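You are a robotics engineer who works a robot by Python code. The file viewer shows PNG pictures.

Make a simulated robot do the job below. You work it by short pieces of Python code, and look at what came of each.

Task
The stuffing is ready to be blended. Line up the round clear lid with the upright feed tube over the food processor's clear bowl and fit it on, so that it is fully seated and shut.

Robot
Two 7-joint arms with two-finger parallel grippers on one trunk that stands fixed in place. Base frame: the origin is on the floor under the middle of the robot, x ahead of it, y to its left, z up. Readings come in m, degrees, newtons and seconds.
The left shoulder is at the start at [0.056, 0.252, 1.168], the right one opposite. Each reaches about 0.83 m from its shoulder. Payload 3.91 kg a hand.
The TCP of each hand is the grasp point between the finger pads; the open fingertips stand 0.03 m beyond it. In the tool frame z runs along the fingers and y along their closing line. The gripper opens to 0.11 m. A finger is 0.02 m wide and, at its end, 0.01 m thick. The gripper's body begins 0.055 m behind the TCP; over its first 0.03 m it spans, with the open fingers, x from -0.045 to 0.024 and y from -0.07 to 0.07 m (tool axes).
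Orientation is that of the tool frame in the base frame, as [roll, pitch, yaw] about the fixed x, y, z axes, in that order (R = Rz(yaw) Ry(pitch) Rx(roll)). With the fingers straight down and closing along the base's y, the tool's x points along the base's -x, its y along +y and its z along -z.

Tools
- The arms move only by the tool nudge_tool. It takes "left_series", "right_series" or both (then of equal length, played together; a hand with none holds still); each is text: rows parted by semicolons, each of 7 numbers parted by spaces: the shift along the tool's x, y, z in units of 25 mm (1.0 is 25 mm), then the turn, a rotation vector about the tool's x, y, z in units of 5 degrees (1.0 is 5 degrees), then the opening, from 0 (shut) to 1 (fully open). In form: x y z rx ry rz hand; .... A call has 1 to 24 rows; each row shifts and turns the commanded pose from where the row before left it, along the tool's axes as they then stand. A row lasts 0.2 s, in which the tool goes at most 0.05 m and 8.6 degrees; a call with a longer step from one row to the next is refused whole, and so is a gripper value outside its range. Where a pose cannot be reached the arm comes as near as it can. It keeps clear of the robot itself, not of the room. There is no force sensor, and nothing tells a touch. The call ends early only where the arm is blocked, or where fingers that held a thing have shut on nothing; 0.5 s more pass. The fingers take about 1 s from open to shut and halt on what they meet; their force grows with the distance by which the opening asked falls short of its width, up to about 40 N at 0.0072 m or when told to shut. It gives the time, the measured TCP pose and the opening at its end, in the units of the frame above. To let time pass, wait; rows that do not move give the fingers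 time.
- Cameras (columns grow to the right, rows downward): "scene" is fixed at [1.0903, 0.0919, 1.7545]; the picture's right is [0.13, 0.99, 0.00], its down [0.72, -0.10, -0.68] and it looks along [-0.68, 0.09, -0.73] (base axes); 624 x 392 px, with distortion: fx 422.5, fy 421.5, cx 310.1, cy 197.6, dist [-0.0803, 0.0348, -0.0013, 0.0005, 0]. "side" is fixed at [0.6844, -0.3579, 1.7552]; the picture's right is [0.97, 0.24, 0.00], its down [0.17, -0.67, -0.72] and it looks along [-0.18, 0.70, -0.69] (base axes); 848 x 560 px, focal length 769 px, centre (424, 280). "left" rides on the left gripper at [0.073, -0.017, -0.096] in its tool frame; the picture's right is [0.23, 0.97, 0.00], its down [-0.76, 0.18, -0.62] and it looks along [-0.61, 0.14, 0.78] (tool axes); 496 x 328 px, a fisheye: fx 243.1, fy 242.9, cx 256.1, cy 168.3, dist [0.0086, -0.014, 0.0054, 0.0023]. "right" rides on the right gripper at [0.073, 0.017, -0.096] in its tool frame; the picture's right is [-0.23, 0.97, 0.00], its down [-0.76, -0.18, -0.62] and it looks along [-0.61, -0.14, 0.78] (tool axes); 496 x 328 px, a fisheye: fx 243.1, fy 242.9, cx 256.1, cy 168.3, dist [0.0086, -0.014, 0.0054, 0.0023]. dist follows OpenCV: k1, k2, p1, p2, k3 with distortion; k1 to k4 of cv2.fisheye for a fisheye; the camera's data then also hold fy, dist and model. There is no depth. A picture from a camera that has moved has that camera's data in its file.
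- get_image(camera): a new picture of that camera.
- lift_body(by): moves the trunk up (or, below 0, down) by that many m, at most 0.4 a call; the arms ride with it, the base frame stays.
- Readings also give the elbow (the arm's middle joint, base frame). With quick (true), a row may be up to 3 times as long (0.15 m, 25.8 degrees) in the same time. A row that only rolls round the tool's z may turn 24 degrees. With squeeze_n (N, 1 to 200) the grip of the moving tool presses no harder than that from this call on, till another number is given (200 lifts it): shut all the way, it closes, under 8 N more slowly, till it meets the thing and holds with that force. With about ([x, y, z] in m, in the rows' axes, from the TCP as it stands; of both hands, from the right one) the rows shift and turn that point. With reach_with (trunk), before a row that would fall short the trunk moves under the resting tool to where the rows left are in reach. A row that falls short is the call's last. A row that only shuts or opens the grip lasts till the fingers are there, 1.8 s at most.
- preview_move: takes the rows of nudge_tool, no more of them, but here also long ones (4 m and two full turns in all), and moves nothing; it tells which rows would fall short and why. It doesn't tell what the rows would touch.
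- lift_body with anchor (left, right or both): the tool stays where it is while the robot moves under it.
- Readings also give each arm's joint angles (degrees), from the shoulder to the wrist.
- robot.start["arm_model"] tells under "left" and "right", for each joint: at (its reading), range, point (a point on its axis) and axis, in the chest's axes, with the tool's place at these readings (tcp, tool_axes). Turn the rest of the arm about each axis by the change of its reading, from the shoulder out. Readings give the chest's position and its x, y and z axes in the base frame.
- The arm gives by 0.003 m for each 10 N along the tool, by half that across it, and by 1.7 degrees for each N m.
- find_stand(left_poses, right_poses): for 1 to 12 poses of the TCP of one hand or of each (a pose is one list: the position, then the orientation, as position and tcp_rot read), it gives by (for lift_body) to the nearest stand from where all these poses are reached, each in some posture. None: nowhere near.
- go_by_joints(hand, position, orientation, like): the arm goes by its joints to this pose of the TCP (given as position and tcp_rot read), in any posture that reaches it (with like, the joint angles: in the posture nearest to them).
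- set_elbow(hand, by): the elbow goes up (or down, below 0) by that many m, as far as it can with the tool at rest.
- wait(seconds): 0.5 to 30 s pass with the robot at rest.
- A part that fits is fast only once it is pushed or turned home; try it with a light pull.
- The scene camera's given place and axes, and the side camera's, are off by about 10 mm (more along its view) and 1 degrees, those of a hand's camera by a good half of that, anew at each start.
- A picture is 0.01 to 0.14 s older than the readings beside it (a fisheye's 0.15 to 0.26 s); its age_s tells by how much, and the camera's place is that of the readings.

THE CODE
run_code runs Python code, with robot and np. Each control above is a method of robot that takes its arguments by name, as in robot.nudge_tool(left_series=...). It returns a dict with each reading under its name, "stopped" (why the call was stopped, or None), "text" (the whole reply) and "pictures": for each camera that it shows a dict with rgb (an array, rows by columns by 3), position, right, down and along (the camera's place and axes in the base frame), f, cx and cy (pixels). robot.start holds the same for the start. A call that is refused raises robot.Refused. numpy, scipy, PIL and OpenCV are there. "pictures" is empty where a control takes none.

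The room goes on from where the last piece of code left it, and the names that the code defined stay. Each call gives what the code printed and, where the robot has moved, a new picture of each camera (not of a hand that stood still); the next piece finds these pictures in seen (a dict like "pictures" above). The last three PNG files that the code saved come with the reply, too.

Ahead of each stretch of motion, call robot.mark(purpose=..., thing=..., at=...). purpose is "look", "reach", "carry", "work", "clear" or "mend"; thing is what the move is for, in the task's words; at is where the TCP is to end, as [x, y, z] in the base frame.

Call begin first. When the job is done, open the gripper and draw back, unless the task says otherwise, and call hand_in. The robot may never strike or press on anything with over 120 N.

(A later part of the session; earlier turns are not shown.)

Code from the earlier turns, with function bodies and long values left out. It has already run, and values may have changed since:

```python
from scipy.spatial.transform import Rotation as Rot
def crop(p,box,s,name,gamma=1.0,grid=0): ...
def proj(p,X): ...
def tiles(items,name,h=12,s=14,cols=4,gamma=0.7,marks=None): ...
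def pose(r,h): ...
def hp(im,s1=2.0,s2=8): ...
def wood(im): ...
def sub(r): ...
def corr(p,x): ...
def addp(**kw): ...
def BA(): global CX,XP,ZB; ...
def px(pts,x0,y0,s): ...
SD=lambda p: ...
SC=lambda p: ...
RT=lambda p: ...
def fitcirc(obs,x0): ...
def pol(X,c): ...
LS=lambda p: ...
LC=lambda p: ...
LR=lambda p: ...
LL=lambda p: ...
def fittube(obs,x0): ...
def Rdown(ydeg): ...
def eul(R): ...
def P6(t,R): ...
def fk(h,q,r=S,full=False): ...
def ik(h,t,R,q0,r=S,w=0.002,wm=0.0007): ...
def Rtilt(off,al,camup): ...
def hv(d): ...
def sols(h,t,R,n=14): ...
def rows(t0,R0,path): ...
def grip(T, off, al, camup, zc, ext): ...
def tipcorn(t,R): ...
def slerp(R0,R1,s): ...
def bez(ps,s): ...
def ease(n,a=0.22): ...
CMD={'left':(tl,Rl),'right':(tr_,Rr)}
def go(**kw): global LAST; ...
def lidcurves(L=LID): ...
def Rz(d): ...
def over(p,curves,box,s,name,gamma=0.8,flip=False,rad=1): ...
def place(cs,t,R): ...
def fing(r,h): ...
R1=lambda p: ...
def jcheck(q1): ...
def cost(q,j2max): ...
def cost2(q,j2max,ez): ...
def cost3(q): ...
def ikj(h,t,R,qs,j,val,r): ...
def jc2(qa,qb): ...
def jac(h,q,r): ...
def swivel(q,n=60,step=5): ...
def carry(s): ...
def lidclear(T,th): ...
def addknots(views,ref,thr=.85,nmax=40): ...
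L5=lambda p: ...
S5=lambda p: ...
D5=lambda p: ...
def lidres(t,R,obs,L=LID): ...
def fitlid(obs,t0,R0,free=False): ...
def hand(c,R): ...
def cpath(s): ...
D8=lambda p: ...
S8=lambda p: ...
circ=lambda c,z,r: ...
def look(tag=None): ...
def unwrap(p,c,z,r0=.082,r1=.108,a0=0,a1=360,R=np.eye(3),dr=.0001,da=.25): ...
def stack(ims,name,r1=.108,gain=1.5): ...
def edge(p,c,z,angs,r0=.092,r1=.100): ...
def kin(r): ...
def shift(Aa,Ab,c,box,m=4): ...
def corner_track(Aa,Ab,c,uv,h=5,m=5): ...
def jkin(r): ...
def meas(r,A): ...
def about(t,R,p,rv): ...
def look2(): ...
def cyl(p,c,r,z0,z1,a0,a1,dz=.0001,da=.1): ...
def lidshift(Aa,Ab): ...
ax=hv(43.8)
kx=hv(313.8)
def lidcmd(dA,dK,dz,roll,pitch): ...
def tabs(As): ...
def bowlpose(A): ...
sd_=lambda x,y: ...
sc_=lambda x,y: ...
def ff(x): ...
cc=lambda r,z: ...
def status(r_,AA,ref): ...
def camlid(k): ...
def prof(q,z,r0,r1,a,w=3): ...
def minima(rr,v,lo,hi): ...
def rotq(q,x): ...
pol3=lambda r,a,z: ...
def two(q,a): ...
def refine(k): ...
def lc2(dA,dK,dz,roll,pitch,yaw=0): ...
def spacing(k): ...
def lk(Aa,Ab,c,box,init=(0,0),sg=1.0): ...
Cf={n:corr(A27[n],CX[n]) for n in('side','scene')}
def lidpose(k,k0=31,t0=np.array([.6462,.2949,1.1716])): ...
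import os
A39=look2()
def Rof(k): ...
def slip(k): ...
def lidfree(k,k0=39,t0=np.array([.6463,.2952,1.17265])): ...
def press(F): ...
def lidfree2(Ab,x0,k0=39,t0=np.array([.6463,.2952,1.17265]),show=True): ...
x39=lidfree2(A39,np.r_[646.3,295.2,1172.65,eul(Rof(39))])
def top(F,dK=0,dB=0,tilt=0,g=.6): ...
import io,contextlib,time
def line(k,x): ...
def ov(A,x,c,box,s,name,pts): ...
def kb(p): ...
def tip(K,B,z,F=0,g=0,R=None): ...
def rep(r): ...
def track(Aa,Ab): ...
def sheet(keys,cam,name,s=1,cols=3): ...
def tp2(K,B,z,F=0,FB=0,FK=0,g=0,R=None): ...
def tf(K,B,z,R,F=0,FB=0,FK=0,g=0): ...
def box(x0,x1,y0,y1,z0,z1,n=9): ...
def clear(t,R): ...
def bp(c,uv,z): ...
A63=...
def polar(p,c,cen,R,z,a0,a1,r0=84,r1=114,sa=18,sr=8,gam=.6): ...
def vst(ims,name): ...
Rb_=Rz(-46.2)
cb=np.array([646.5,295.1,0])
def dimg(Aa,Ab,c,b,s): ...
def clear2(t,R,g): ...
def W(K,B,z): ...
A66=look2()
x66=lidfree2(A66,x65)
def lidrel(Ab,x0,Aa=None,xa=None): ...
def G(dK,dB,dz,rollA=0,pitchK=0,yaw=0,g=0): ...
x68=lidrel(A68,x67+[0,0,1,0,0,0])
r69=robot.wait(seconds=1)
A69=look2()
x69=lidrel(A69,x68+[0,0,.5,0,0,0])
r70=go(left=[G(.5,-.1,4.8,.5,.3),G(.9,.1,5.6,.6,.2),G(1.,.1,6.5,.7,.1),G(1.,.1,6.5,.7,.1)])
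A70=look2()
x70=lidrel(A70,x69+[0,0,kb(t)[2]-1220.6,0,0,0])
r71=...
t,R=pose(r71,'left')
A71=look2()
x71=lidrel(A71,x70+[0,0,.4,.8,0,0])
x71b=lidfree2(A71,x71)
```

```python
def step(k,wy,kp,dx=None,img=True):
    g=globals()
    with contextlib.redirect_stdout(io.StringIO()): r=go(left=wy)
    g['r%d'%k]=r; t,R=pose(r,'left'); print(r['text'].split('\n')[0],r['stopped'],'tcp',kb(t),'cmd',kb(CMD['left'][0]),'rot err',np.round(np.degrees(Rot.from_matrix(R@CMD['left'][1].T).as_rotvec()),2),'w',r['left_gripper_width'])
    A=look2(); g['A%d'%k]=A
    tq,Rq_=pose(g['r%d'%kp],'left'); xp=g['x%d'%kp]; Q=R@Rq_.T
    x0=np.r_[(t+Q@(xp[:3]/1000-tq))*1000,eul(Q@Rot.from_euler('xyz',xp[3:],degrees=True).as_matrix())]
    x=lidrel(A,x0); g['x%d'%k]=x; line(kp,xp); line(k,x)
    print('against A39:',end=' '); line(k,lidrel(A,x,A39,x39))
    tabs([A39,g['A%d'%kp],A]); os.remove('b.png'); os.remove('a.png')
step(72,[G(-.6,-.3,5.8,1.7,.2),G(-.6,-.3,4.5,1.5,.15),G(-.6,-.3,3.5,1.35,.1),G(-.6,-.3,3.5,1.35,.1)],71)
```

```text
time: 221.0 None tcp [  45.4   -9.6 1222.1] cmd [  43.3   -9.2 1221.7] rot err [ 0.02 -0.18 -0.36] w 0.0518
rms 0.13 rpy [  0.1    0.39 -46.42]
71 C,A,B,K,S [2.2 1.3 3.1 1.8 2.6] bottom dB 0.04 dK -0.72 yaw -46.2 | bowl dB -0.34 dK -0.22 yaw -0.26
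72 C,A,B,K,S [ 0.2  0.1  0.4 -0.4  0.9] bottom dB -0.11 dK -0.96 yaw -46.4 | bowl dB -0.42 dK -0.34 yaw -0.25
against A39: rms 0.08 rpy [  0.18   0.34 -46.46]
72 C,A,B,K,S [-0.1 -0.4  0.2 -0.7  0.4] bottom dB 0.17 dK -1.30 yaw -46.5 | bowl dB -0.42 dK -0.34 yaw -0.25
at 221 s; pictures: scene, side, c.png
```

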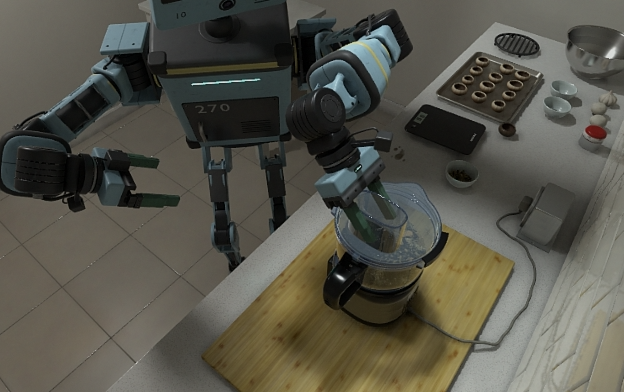

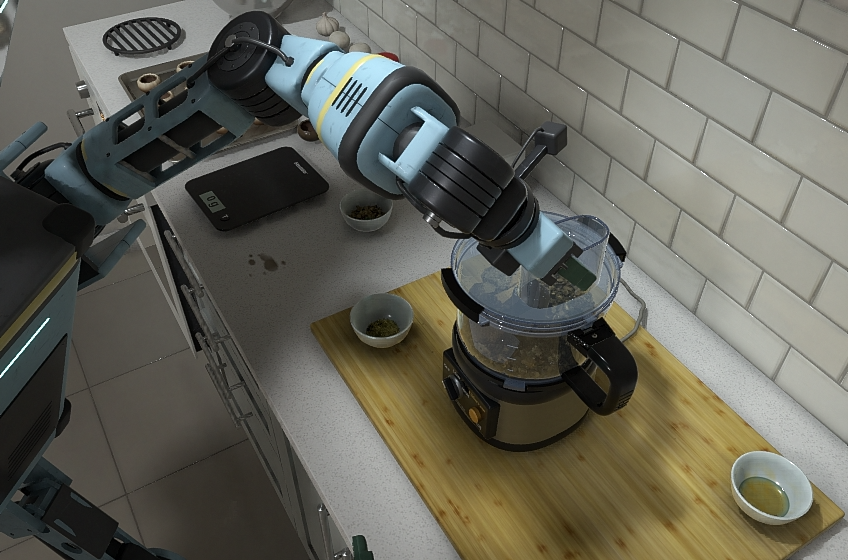

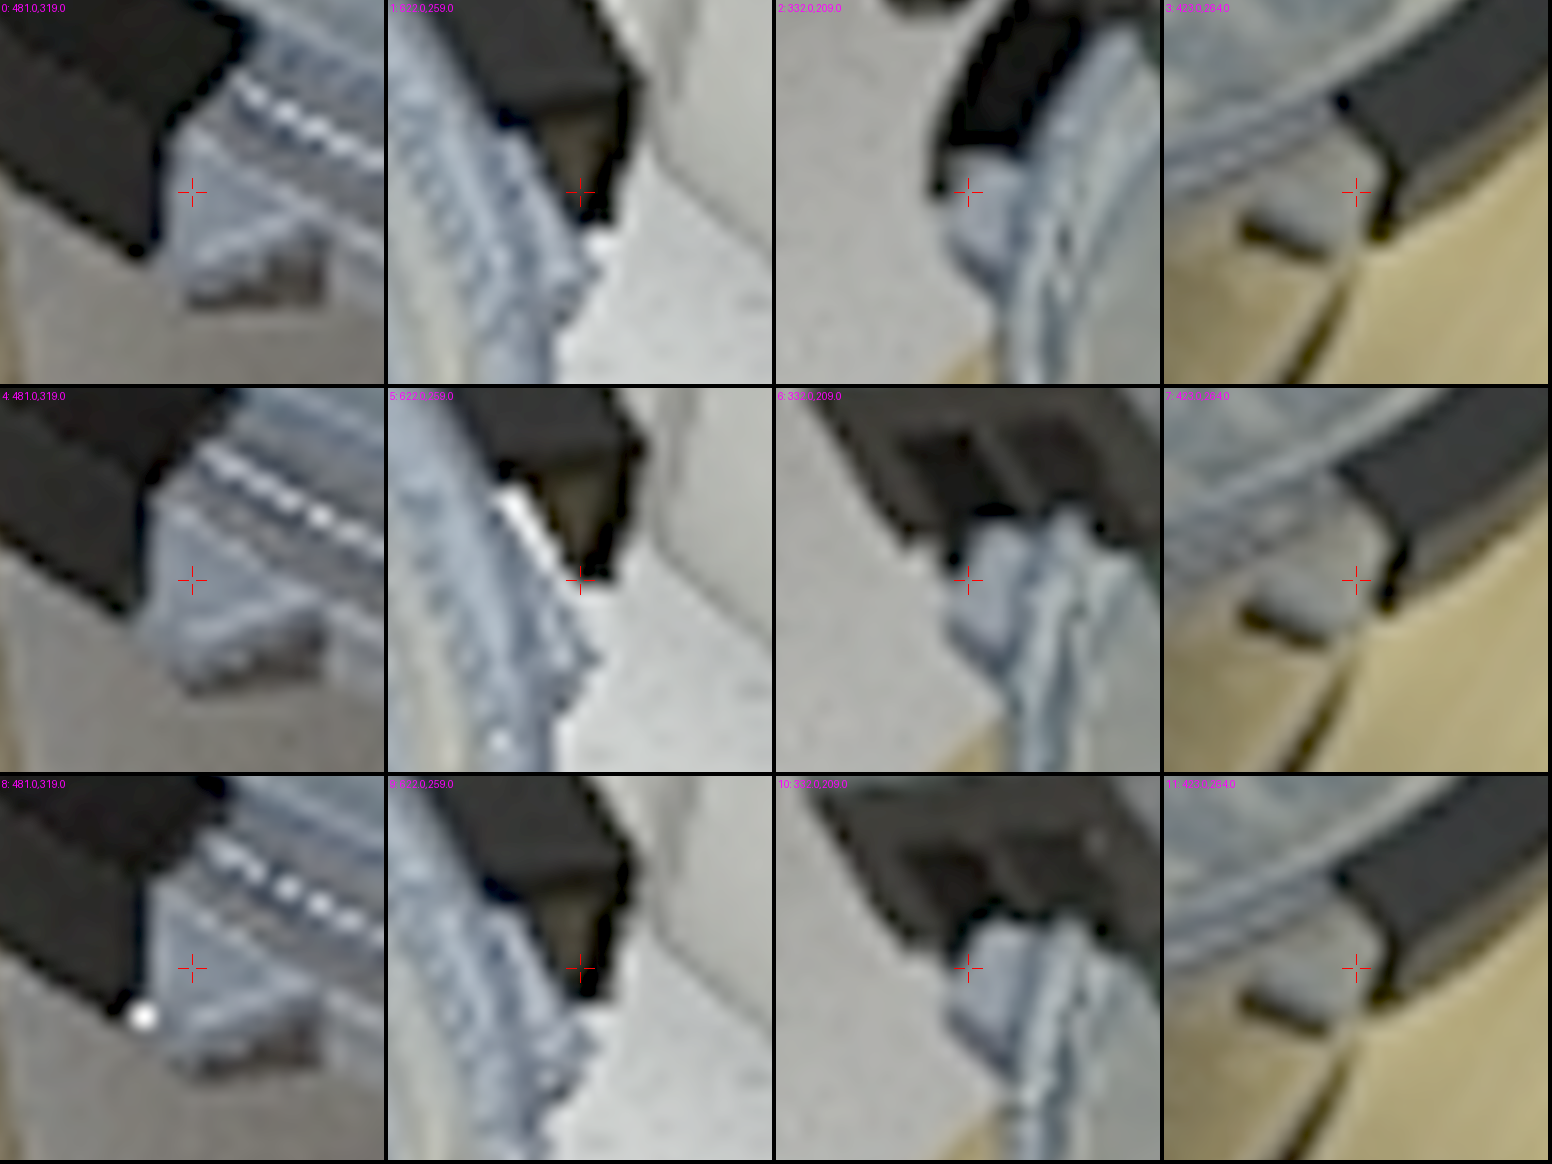

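```python
step(73,[G(-.5,-.3,2.6,1.3,.0),G(-.45,-.25,1.5,1.3,-.05),G(-.4,-.1,.2,1.3,-.1),G(-.35,.1,-1.5,1.3,-.15),G(-.35,.1,-1.5,1.3,-.15)],72)
```

```text
time: 222.5 None tcp [  45.5   -9.6 1221.7] cmd [  43.3   -8.8 1216.9] rot err [ 0.27  0.13 -0.43] w 0.0518
rms 0.15 rpy [  0.05   0.48 -46.42]
72 C,A,B,K,S [ 0.2  0.1  0.4 -0.4  0.9] bottom dB -0.11 dK -0.96 yaw -46.4 | bowl dB -0.42 dK -0.34 yaw -0.25
73 C,A,B,K,S [ 0.1  0.   0.2 -0.7  0.9] bottom dB -0.20 dK -0.96 yaw -46.4 | bowl dB -0.45 dK -0.34 yaw -0.26
against A39: rms 0.05 rpy [  0.17   0.52 -46.49]
73 C,A,B,K,S [-0.3 -0.6 -0.  -1.1  0.5] bottom dB 0.15 dK -1.39 yaw -46.5 | bowl dB -0.45 dK -0.34 yaw -0.26
at 223 s; pictures: scene, side, c.png
```

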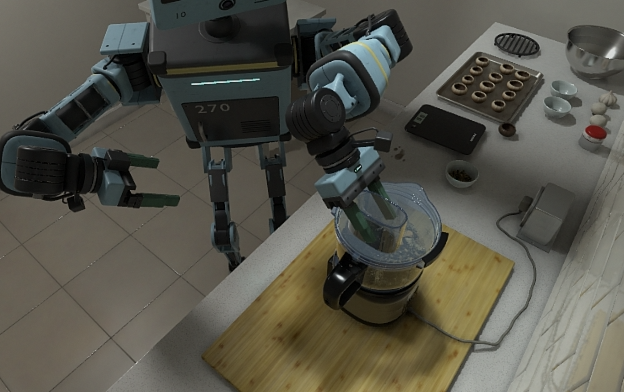

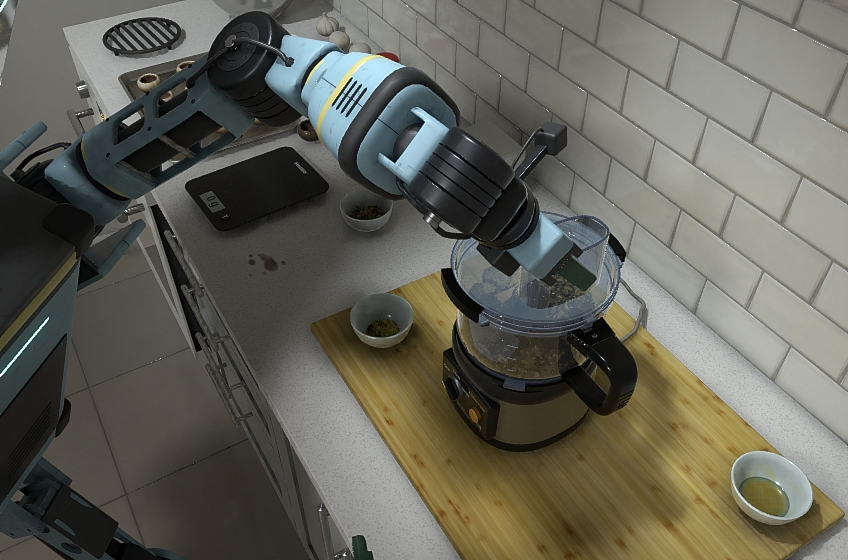

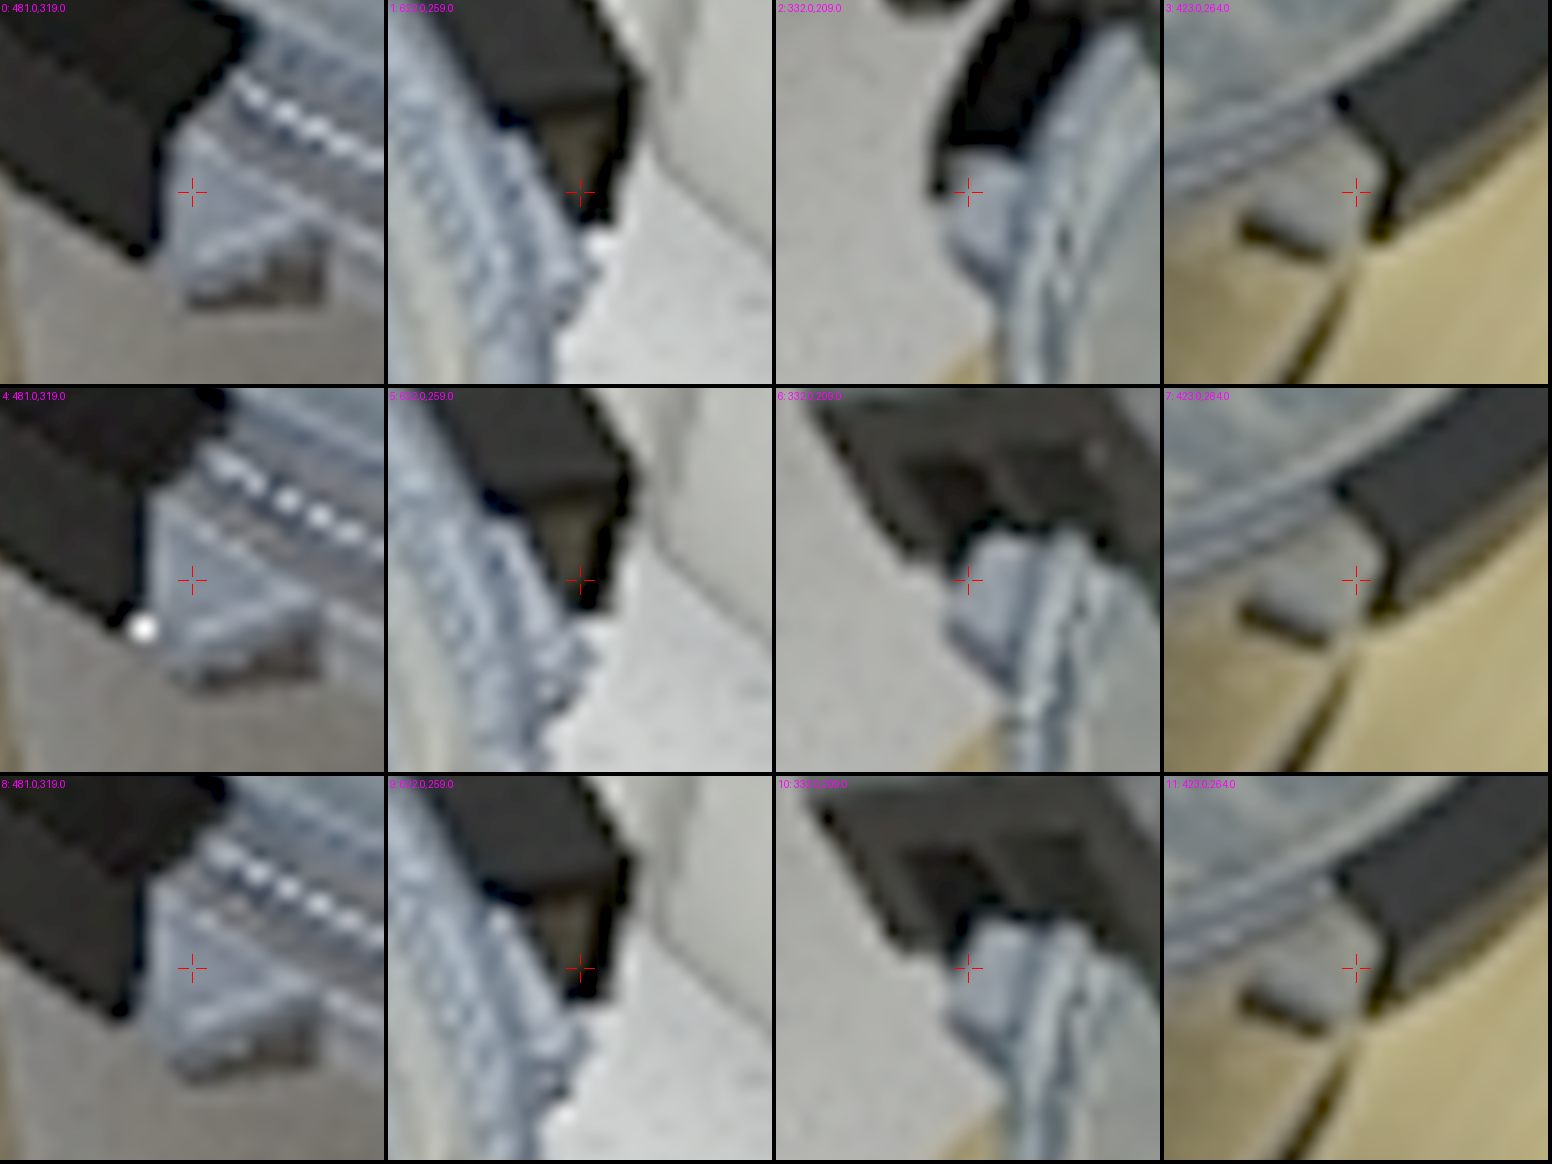

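```python
step(74,[G(.2,0,0.3,1.3,-.4),G(.7,-.1,1.2,1.3,-1.0),G(1.,-.2,1.5,1.3,-1.7),G(1.,-.2,1.5,1.3,-2.3),G(1.,-.2,1.5,1.3,-2.6),G(1.,-.2,1.5,1.3,-2.6)],73)
for y in(10,20,30,45):
    wy=[G(1,-.2,3,1.3,0,y*s) for s in(.2,.4,.6,.8,1)]
    print(y,robot.preview_move(left_series=rows(*CMD['left'],wy))['text'][:400])
```

```text
time: 223.8 None tcp [  42.    -9.5 1221.9] cmd [  42.    -9.1 1221.7] rot err [ 0.64  0.26 -0.54] w 0.0518
rms 0.24 rpy [  0.21  -1.42 -46.62]
73 C,A,B,K,S [ 0.1  0.   0.2 -0.7  0.9] bottom dB -0.20 dK -0.96 yaw -46.4 | bowl dB -0.45 dK -0.34 yaw -0.26
74 C,A,B,K,S [ 0.8  0.5  1.1  3.1 -1.5] bottom dB -0.36 dK -0.56 yaw -46.6 | bowl dB -0.42 dK -0.34 yaw -0.27
against A39: rms 0.21 rpy [  0.21  -1.53 -46.62]
74 C,A,B,K,S [ 0.4  0.   0.7  2.8 -2.1] bottom dB -0.07 dK -0.95 yaw -46.6 | bowl dB -0.42 dK -0.34 yaw -0.27
10 every row is in reach
20 every row is in reach
30 every row is in reach
45 left hand would fall short: row 5 (row 5: the arm is stretched; short by 0.009 m and 11.0 degrees; no clear posture reaches the last pose from here; it does with the tool turned by [21.0, -16.0, -14.0] degrees about the base axes; with reach_with the robot looks for a place from which the rows are in reach)
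at 224 s; pictures: scene, side, c.png
```

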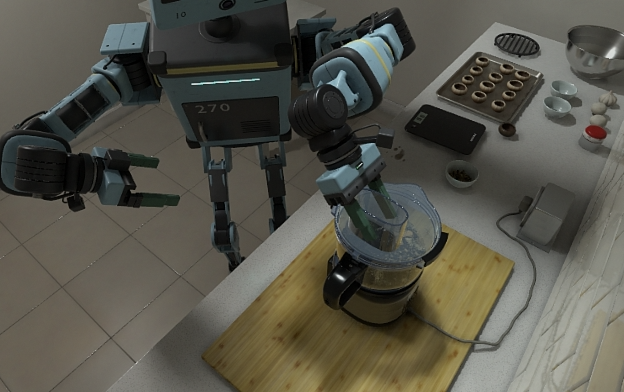

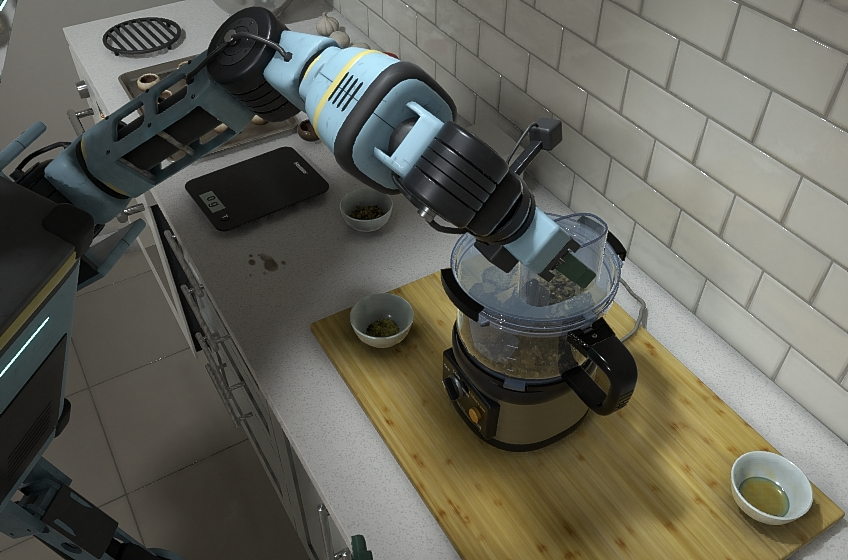

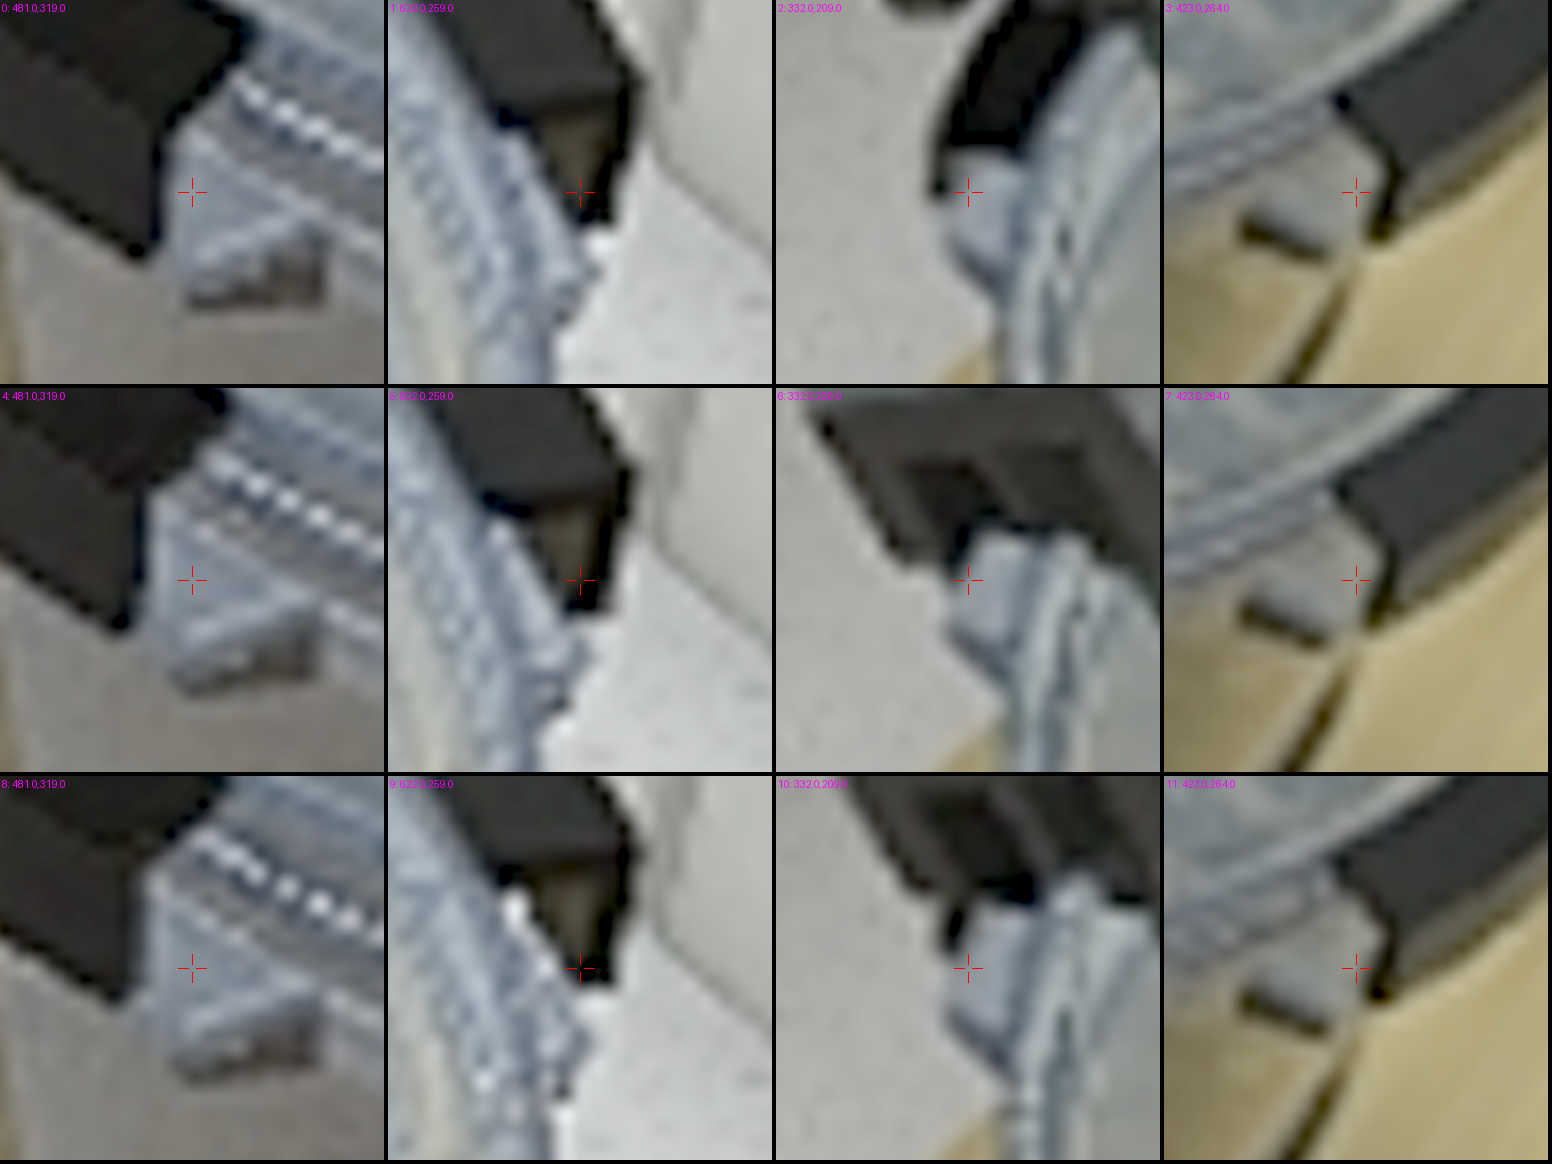

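```python
step(75,[G(.8,-.2,3.5,1.3,-1.6,.1),G(.2,-.3,5.3,1.3,-.6,.2),G(-.5,-.3,6.5,1.35,.1,.3),G(-1.2,-.3,6.7,1.35,.3,.3),G(-1.9,-.3,6.7,1.35,.4,.3),G(-1.9,-.3,6.7,1.35,.4,.3)],74); track(A71,A75)
```

```text
time: 225.1 None tcp [  44.2   -8.5 1223.8] cmd [  42.4   -9.  1224.7] rot err [-0.72 -0.07 -0.09] w 0.0518
rms 0.22 rpy [ -0.42   0.24 -45.87]
74 C,A,B,K,S [ 0.8  0.5  1.1  3.1 -1.5] bottom dB -0.36 dK -0.56 yaw -46.6 | bowl dB -0.42 dK -0.34 yaw -0.27
75 C,A,B,K,S [1.8 2.5 1.1 1.4 2.2] bottom dB -0.17 dK -0.70 yaw -45.9 | bowl dB -0.48 dK -0.38 yaw -0.11
against A39: rms 0.2 rpy [ -0.32   0.15 -45.93]
75 C,A,B,K,S [1.5 2.  0.9 1.2 1.7] bottom dB 0.11 dK -1.01 yaw -45.9 | bowl dB -0.48 dK -0.38 yaw -0.11
tabA key end [ 0.47 -0.37]; tabA scene [ 0.15 -0.01]; flangeA [-0.01  0.17]; tabB key [0.08 0.31]; tabB spout [-0.17  0.45]; spout [-0.27  0.03]; spout side [ 3.71 -2.02]; prong [0.07 0.03]; handle [ 0.13 -0.06];
at 227 s; pictures: scene, side, c.png
```

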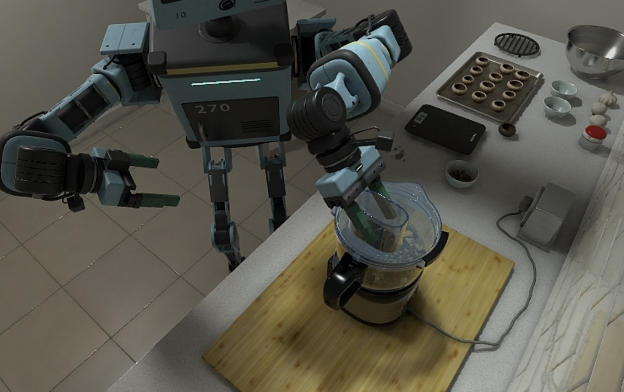

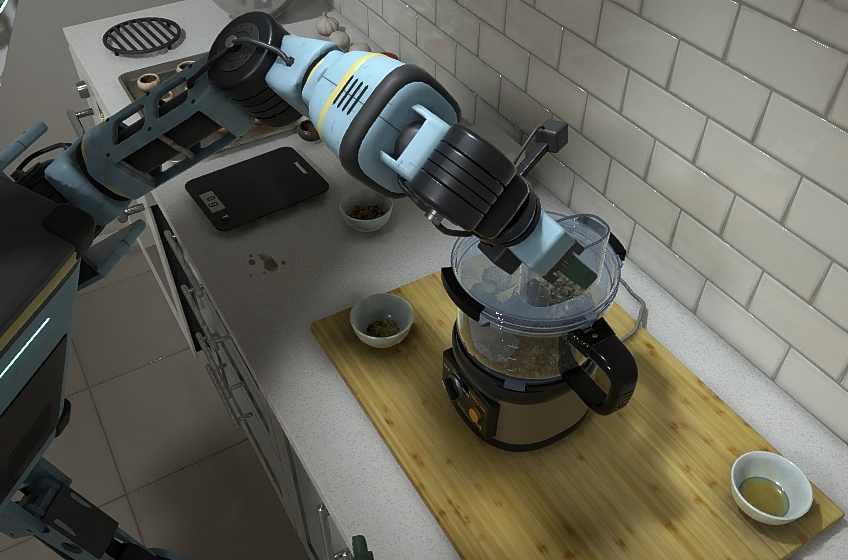

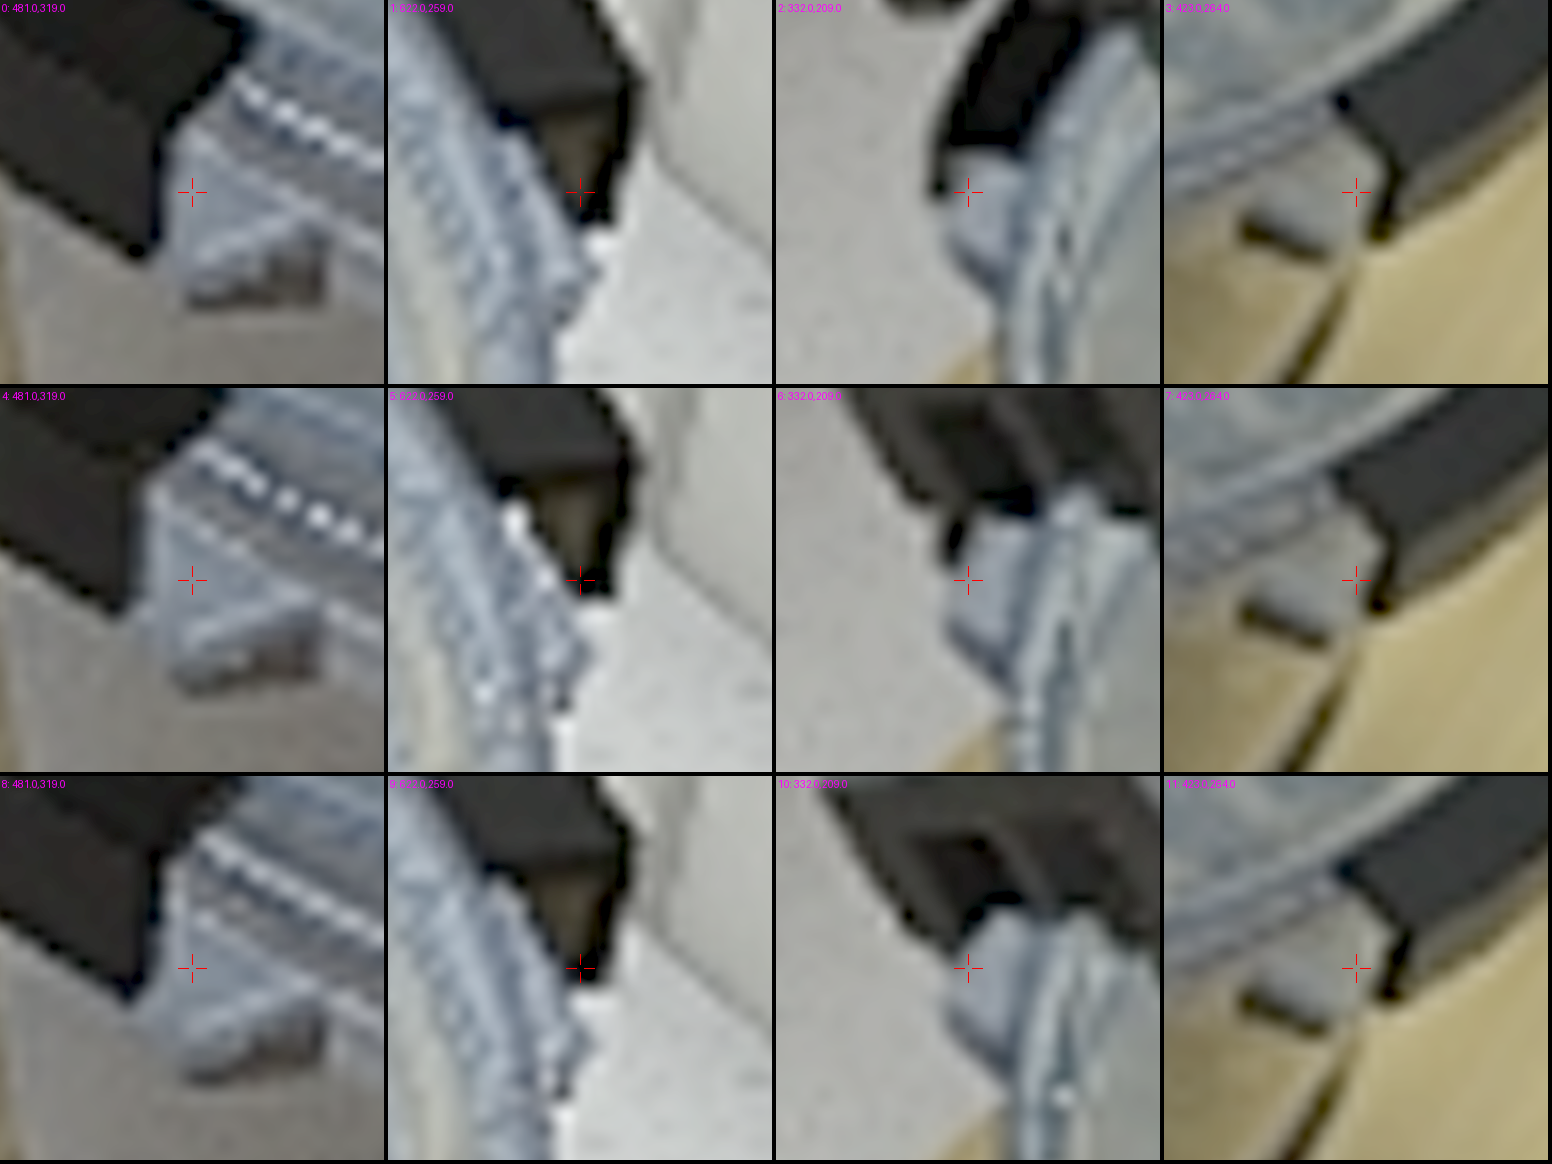

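```python
from scipy.ndimage import map_coordinates
def edger(A,c,z,angs,r0,r1,ch=None):
    out=[]
    im=A[c]['flt'].mean(2) if ch is None else A[c]['flt'][...,ch]
    for a0,a1 in angs:
        a=np.radians(np.linspace(a0,a1,60)); r=np.linspace(r0,r1,121); Aa,Rr=np.meshgrid(a,r)
        X=np.stack([Rr*np.cos(Aa),Rr*np.sin(Aa),0*Aa+z],-1).reshape(-1,3)@Rb_.T+cb
        uv=proj(Cf[c],X/1000); p=map_coordinates(im,[uv[:,1],uv[:,0]],order=1).reshape(Aa.shape).mean(1)
        lo,hi=p[:15].mean(),p[-15:].mean(); q=(p-lo)/(hi-lo); i=np.argmax(q>.5); out.append(r[i-1]+(r[i]-r[i-1])*(.5-q[i-1])/(q[i]-q[i-1]))
    return np.round(out,2)
for k in(15,16,18,19,20,22,23,34,35,36,38,39,41,43,49,24,54,55,61,62,63,64,65,66,72,73):
    A=globals()['A%d'%k]; b=bowlpose(A)
    print(k,'A bottom',edger(A,'side',1158.6,[(-108,-98),(-98,-88),(-88,-82)],103,112),'bowl dB %.2f dK %.2f'%(b[0][:2]@ax[:2],b[0][:2]@kx[:2]),'wall',b[3])
crop(A63['side'],(435,255,500,335),16,'a.png',.6)
```

```text
15 A bottom [107.07 106.8  106.71] bowl dB -0.12 dK -0.41 wall -0.07
16 A bottom [107.38 107.17 107.02] bowl dB -0.51 dK -0.58 wall 0.22
18 A bottom [107.76 107.5  107.4 ] bowl dB -0.65 dK -0.79 wall 0.46
19 A bottom [107.3  106.93 106.72] bowl dB -0.76 dK -0.73 wall 0.42
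20 A bottom [107.41 107.12 106.98] bowl dB -0.72 dK -0.71 wall 0.45
22 A bottom [107.17 106.86 106.71] bowl dB -0.95 dK -0.40 wall 0.42
23 A bottom [107.44 107.34 107.34] bowl dB -0.87 dK -0.20 wall 0.46
34 A bottom [107.   106.75 106.62] bowl dB 0.03 dK 0.25 wall 0.18
35 A bottom [107.1  106.77 106.49] bowl dB -0.08 dK 0.17 wall 0.11
36 A bottom [106.93 106.77 106.7 ] bowl dB -0.19 dK 0.19 wall 0.15
38 A bottom [108.16 108.1  107.89] bowl dB -0.33 dK -0.04 wall 0.07
39 A bottom [107.77 107.62 107.51] bowl dB -0.35 dK -0.08 wall 0.03
41 A bottom [107.91 107.81 107.67] bowl dB -0.35 dK -0.31 wall 0.02
43 A bottom [107.88 107.84 107.92] bowl dB -0.41 dK -0.19 wall 0.1
49 A bottom [108.05 107.98 107.92] bowl dB -0.64 dK -0.23 wall 0.27
24 A bottom [108.39 108.54 108.53] bowl dB -0.89 dK -0.20 wall 0.23
54 A bottom [106.77 106.79 107.14] bowl dB -0.68 dK -0.20 wall 0.32
55 A bottom [107.07 107.05 107.33] bowl dB -0.57 dK 0.13 wall 0.32
61 A bottom [106.86 106.79 106.58] bowl dB -0.43 dK -0.22 wall -0.05
62 A bottom [107.03 106.9  106.6 ] bowl dB -0.44 dK -0.21 wall -0.12
63 A bottom [107.16 106.96 107.01] bowl dB -0.49 dK -0.22 wall -0.02
64 A bottom [107.2  106.97 106.99] bowl dB -0.50 dK -0.23 wall -0.05
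65 A bottom [107.13 106.93 107.01] bowl dB -0.22 dK -0.12 wall -0.04
66 A bottom [107.18 106.93 106.74] bowl dB -0.32 dK -0.13 wall -0.11
72 A bottom [107.88 107.68 107.46] bowl dB -0.42 dK -0.34 wall 0.08
73 A bottom [108.02 107.75 107.62] bowl dB -0.45 dK -0.34 wall 0.15
at 227 s; pictures: a.png
```

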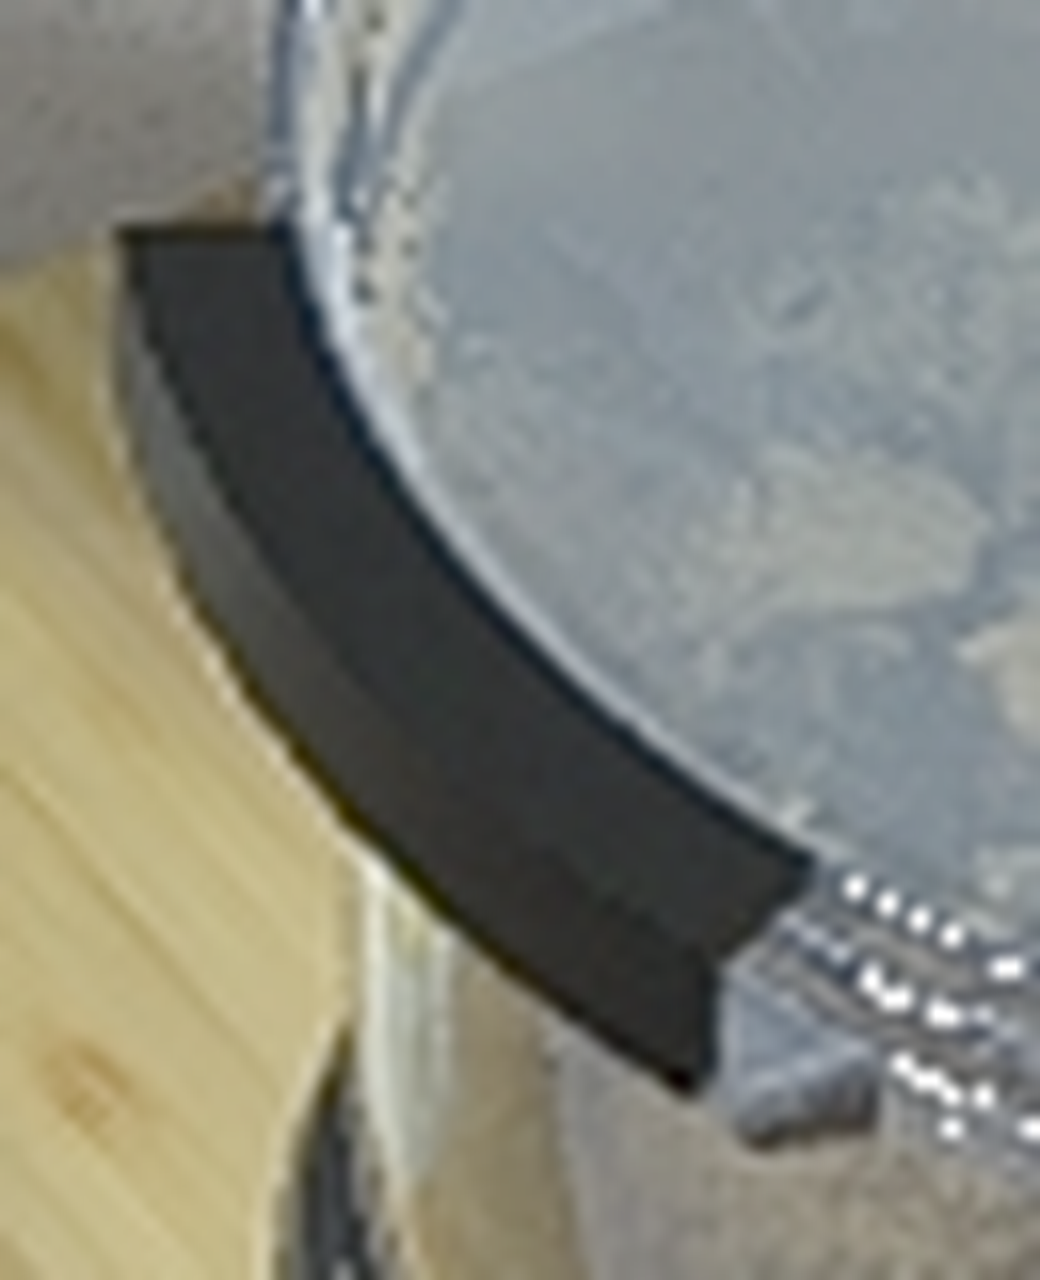

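```python
robot.mark(purpose='mend',thing='round clear lid with the upright feed tube',at=[float(v) for v in G(.5,-.3,11,1.25,0,.15)[0]])
step(76,[G(-.3,-.3,7.5,1.4,.3,.2)]+[G(.5,-.3,z,1.3,.1,.15) for z in(11,19,31,43,51,54,52,45,35,25,17)]+[G(.5,-.3,z,1.25,0,.15) for z in(12.5,11,11)],75)
```

```text
time: 230.9 None tcp [  44.8   -8.3 1228.4] cmd [  44.3   -9.  1229.3] rot err [ 0.15 -0.06  0.06] w 0.0518
rms 0.28 rpy [ -0.05   0.39 -45.93]
75 C,A,B,K,S [1.8 2.5 1.1 1.4 2.2] bottom dB -0.17 dK -0.70 yaw -45.9 | bowl dB -0.48 dK -0.38 yaw -0.11
76 C,A,B,K,S [8.2 8.3 8.1 7.5 8.8] bottom dB -0.31 dK -0.60 yaw -45.9 | bowl dB -0.51 dK -0.42 yaw -0.12
against A39: rms 0.22 rpy [  0.04   0.37 -45.99]
76 C,A,B,K,S [7.7 7.6 7.8 7.1 8.3] bottom dB 0.03 dK -0.92 yaw -46.0 | bowl dB -0.51 dK -0.42 yaw -0.12
at 231 s; pictures: scene, left, side, c.png
```

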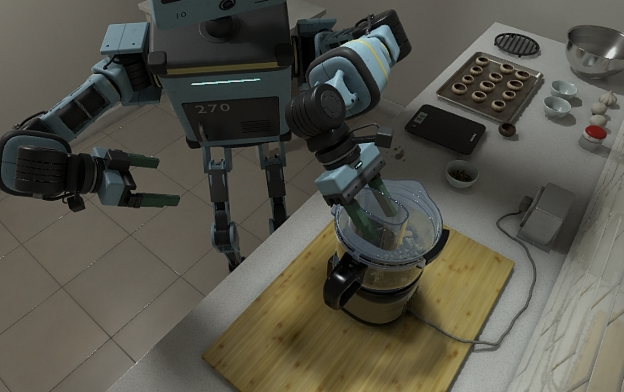

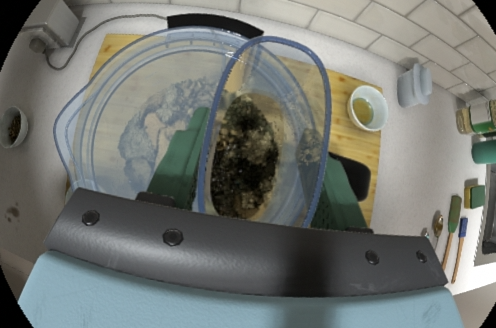

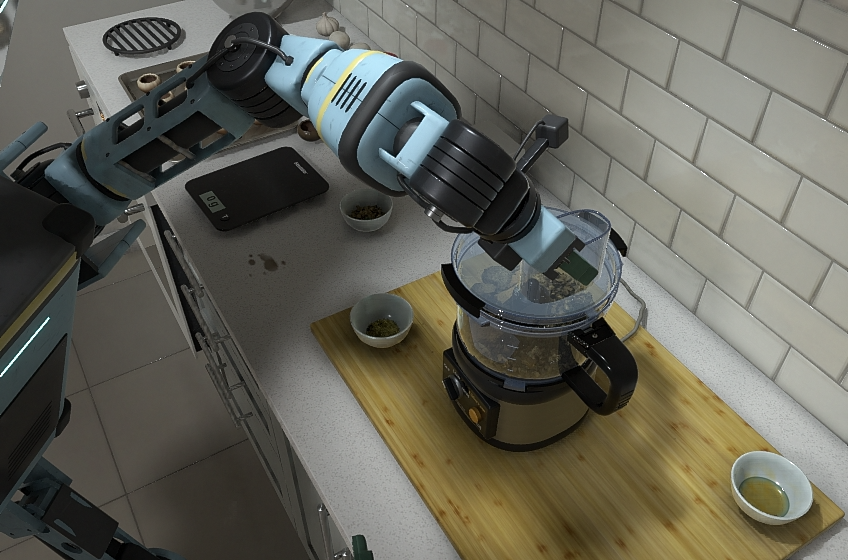

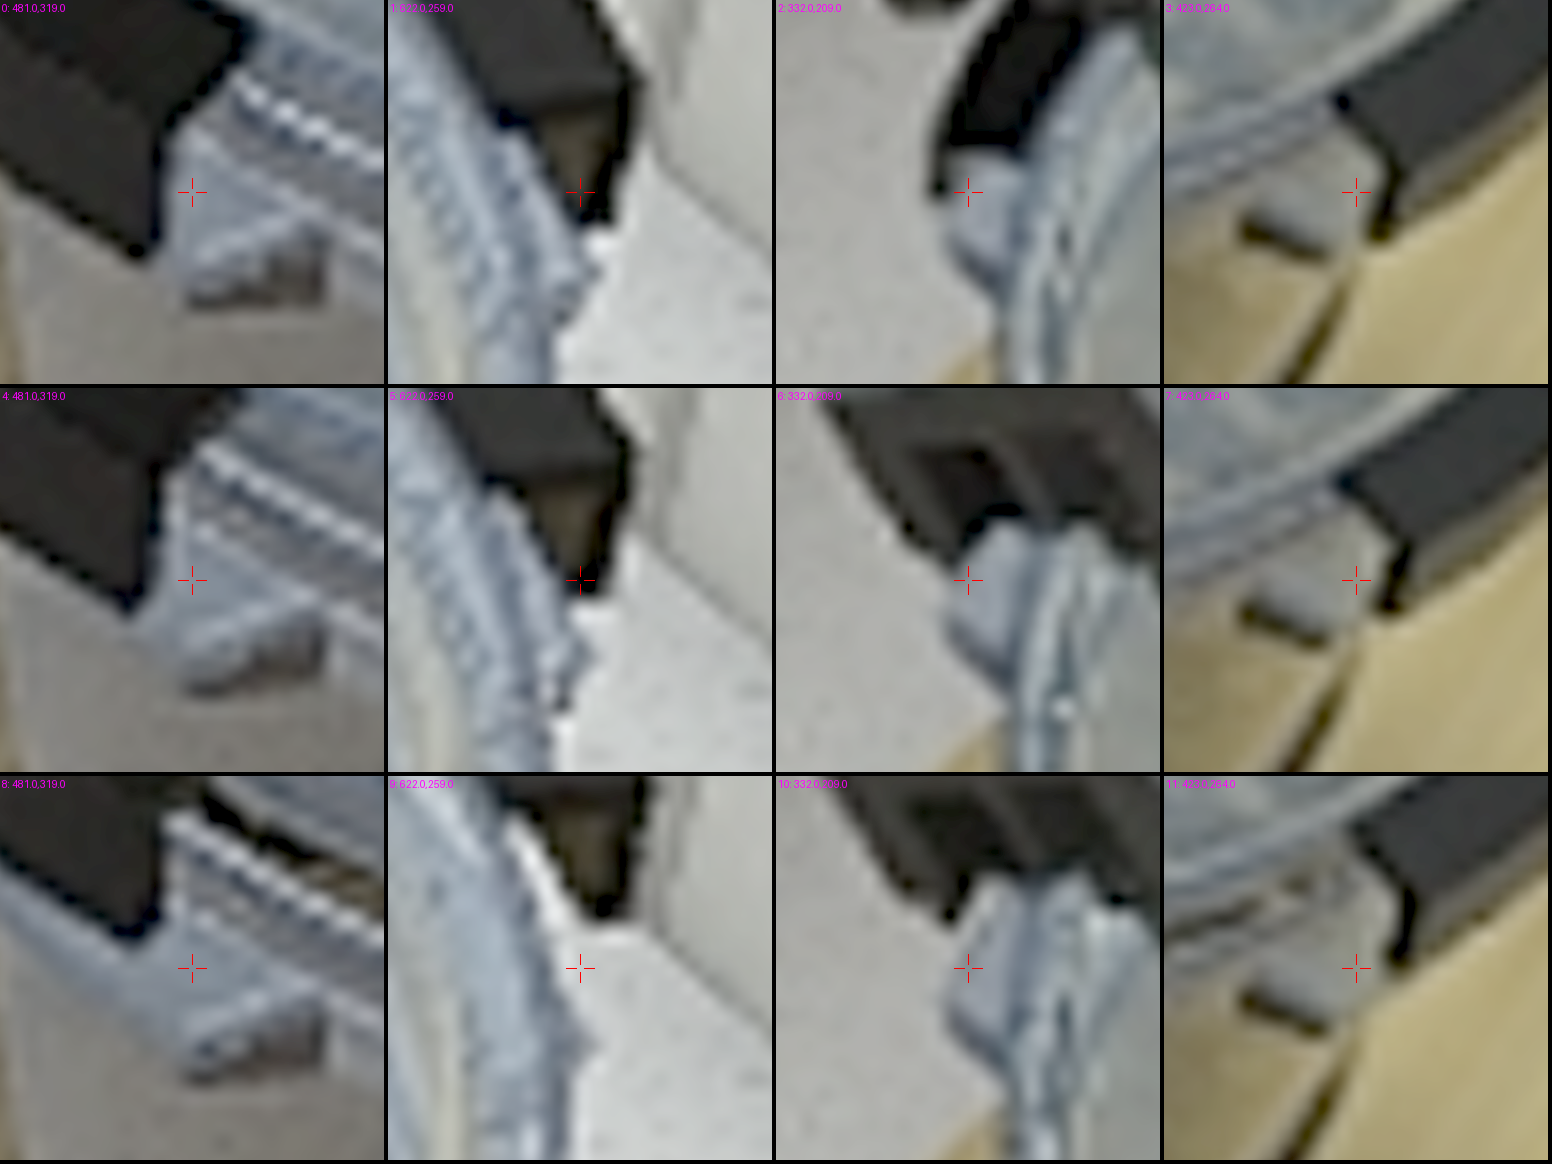

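```python
def GP(F): return G(.9,-.25+.068*F,3.2-.24*F,1.25-.004*F,-.25-.016*F,.15)
robot.mark(purpose='work',thing='round clear lid with the upright feed tube',at=[float(v) for v in G(.9,-.25,-3,1.25,-.25,.15)[0]])
step(77,[G(.9,-.25,9.5,1.25,-.25,.15),G(.9,-.25,6.5,1.25,-.25,.15),GP(16),GP(50),GP(60),GP(60),GP(60)],76)
```

```text
time: 232.9 None tcp [  47.1   -7.1 1220.6] cmd [  43.4   -4.6 1208.1] rot err [1.34 0.34 0.11] w 0.0517
rms 0.1 rpy [  0.     0.39 -46.01]
76 C,A,B,K,S [8.2 8.3 8.1 7.5 8.8] bottom dB -0.31 dK -0.60 yaw -45.9 | bowl dB -0.51 dK -0.42 yaw -0.12
77 C,A,B,K,S [ 0.   0.   0.  -0.6  0.7] bottom dB 0.17 dK -0.56 yaw -46.0 | bowl dB -0.50 dK -0.44 yaw -0.16
against A39: rms 0.07 rpy [  0.1    0.34 -46.06]
77 C,A,B,K,S [-0.4 -0.5 -0.2 -0.9  0.2] bottom dB 0.47 dK -0.90 yaw -46.1 | bowl dB -0.50 dK -0.44 yaw -0.16
at 235 s; pictures: scene, left, side, c.png
```

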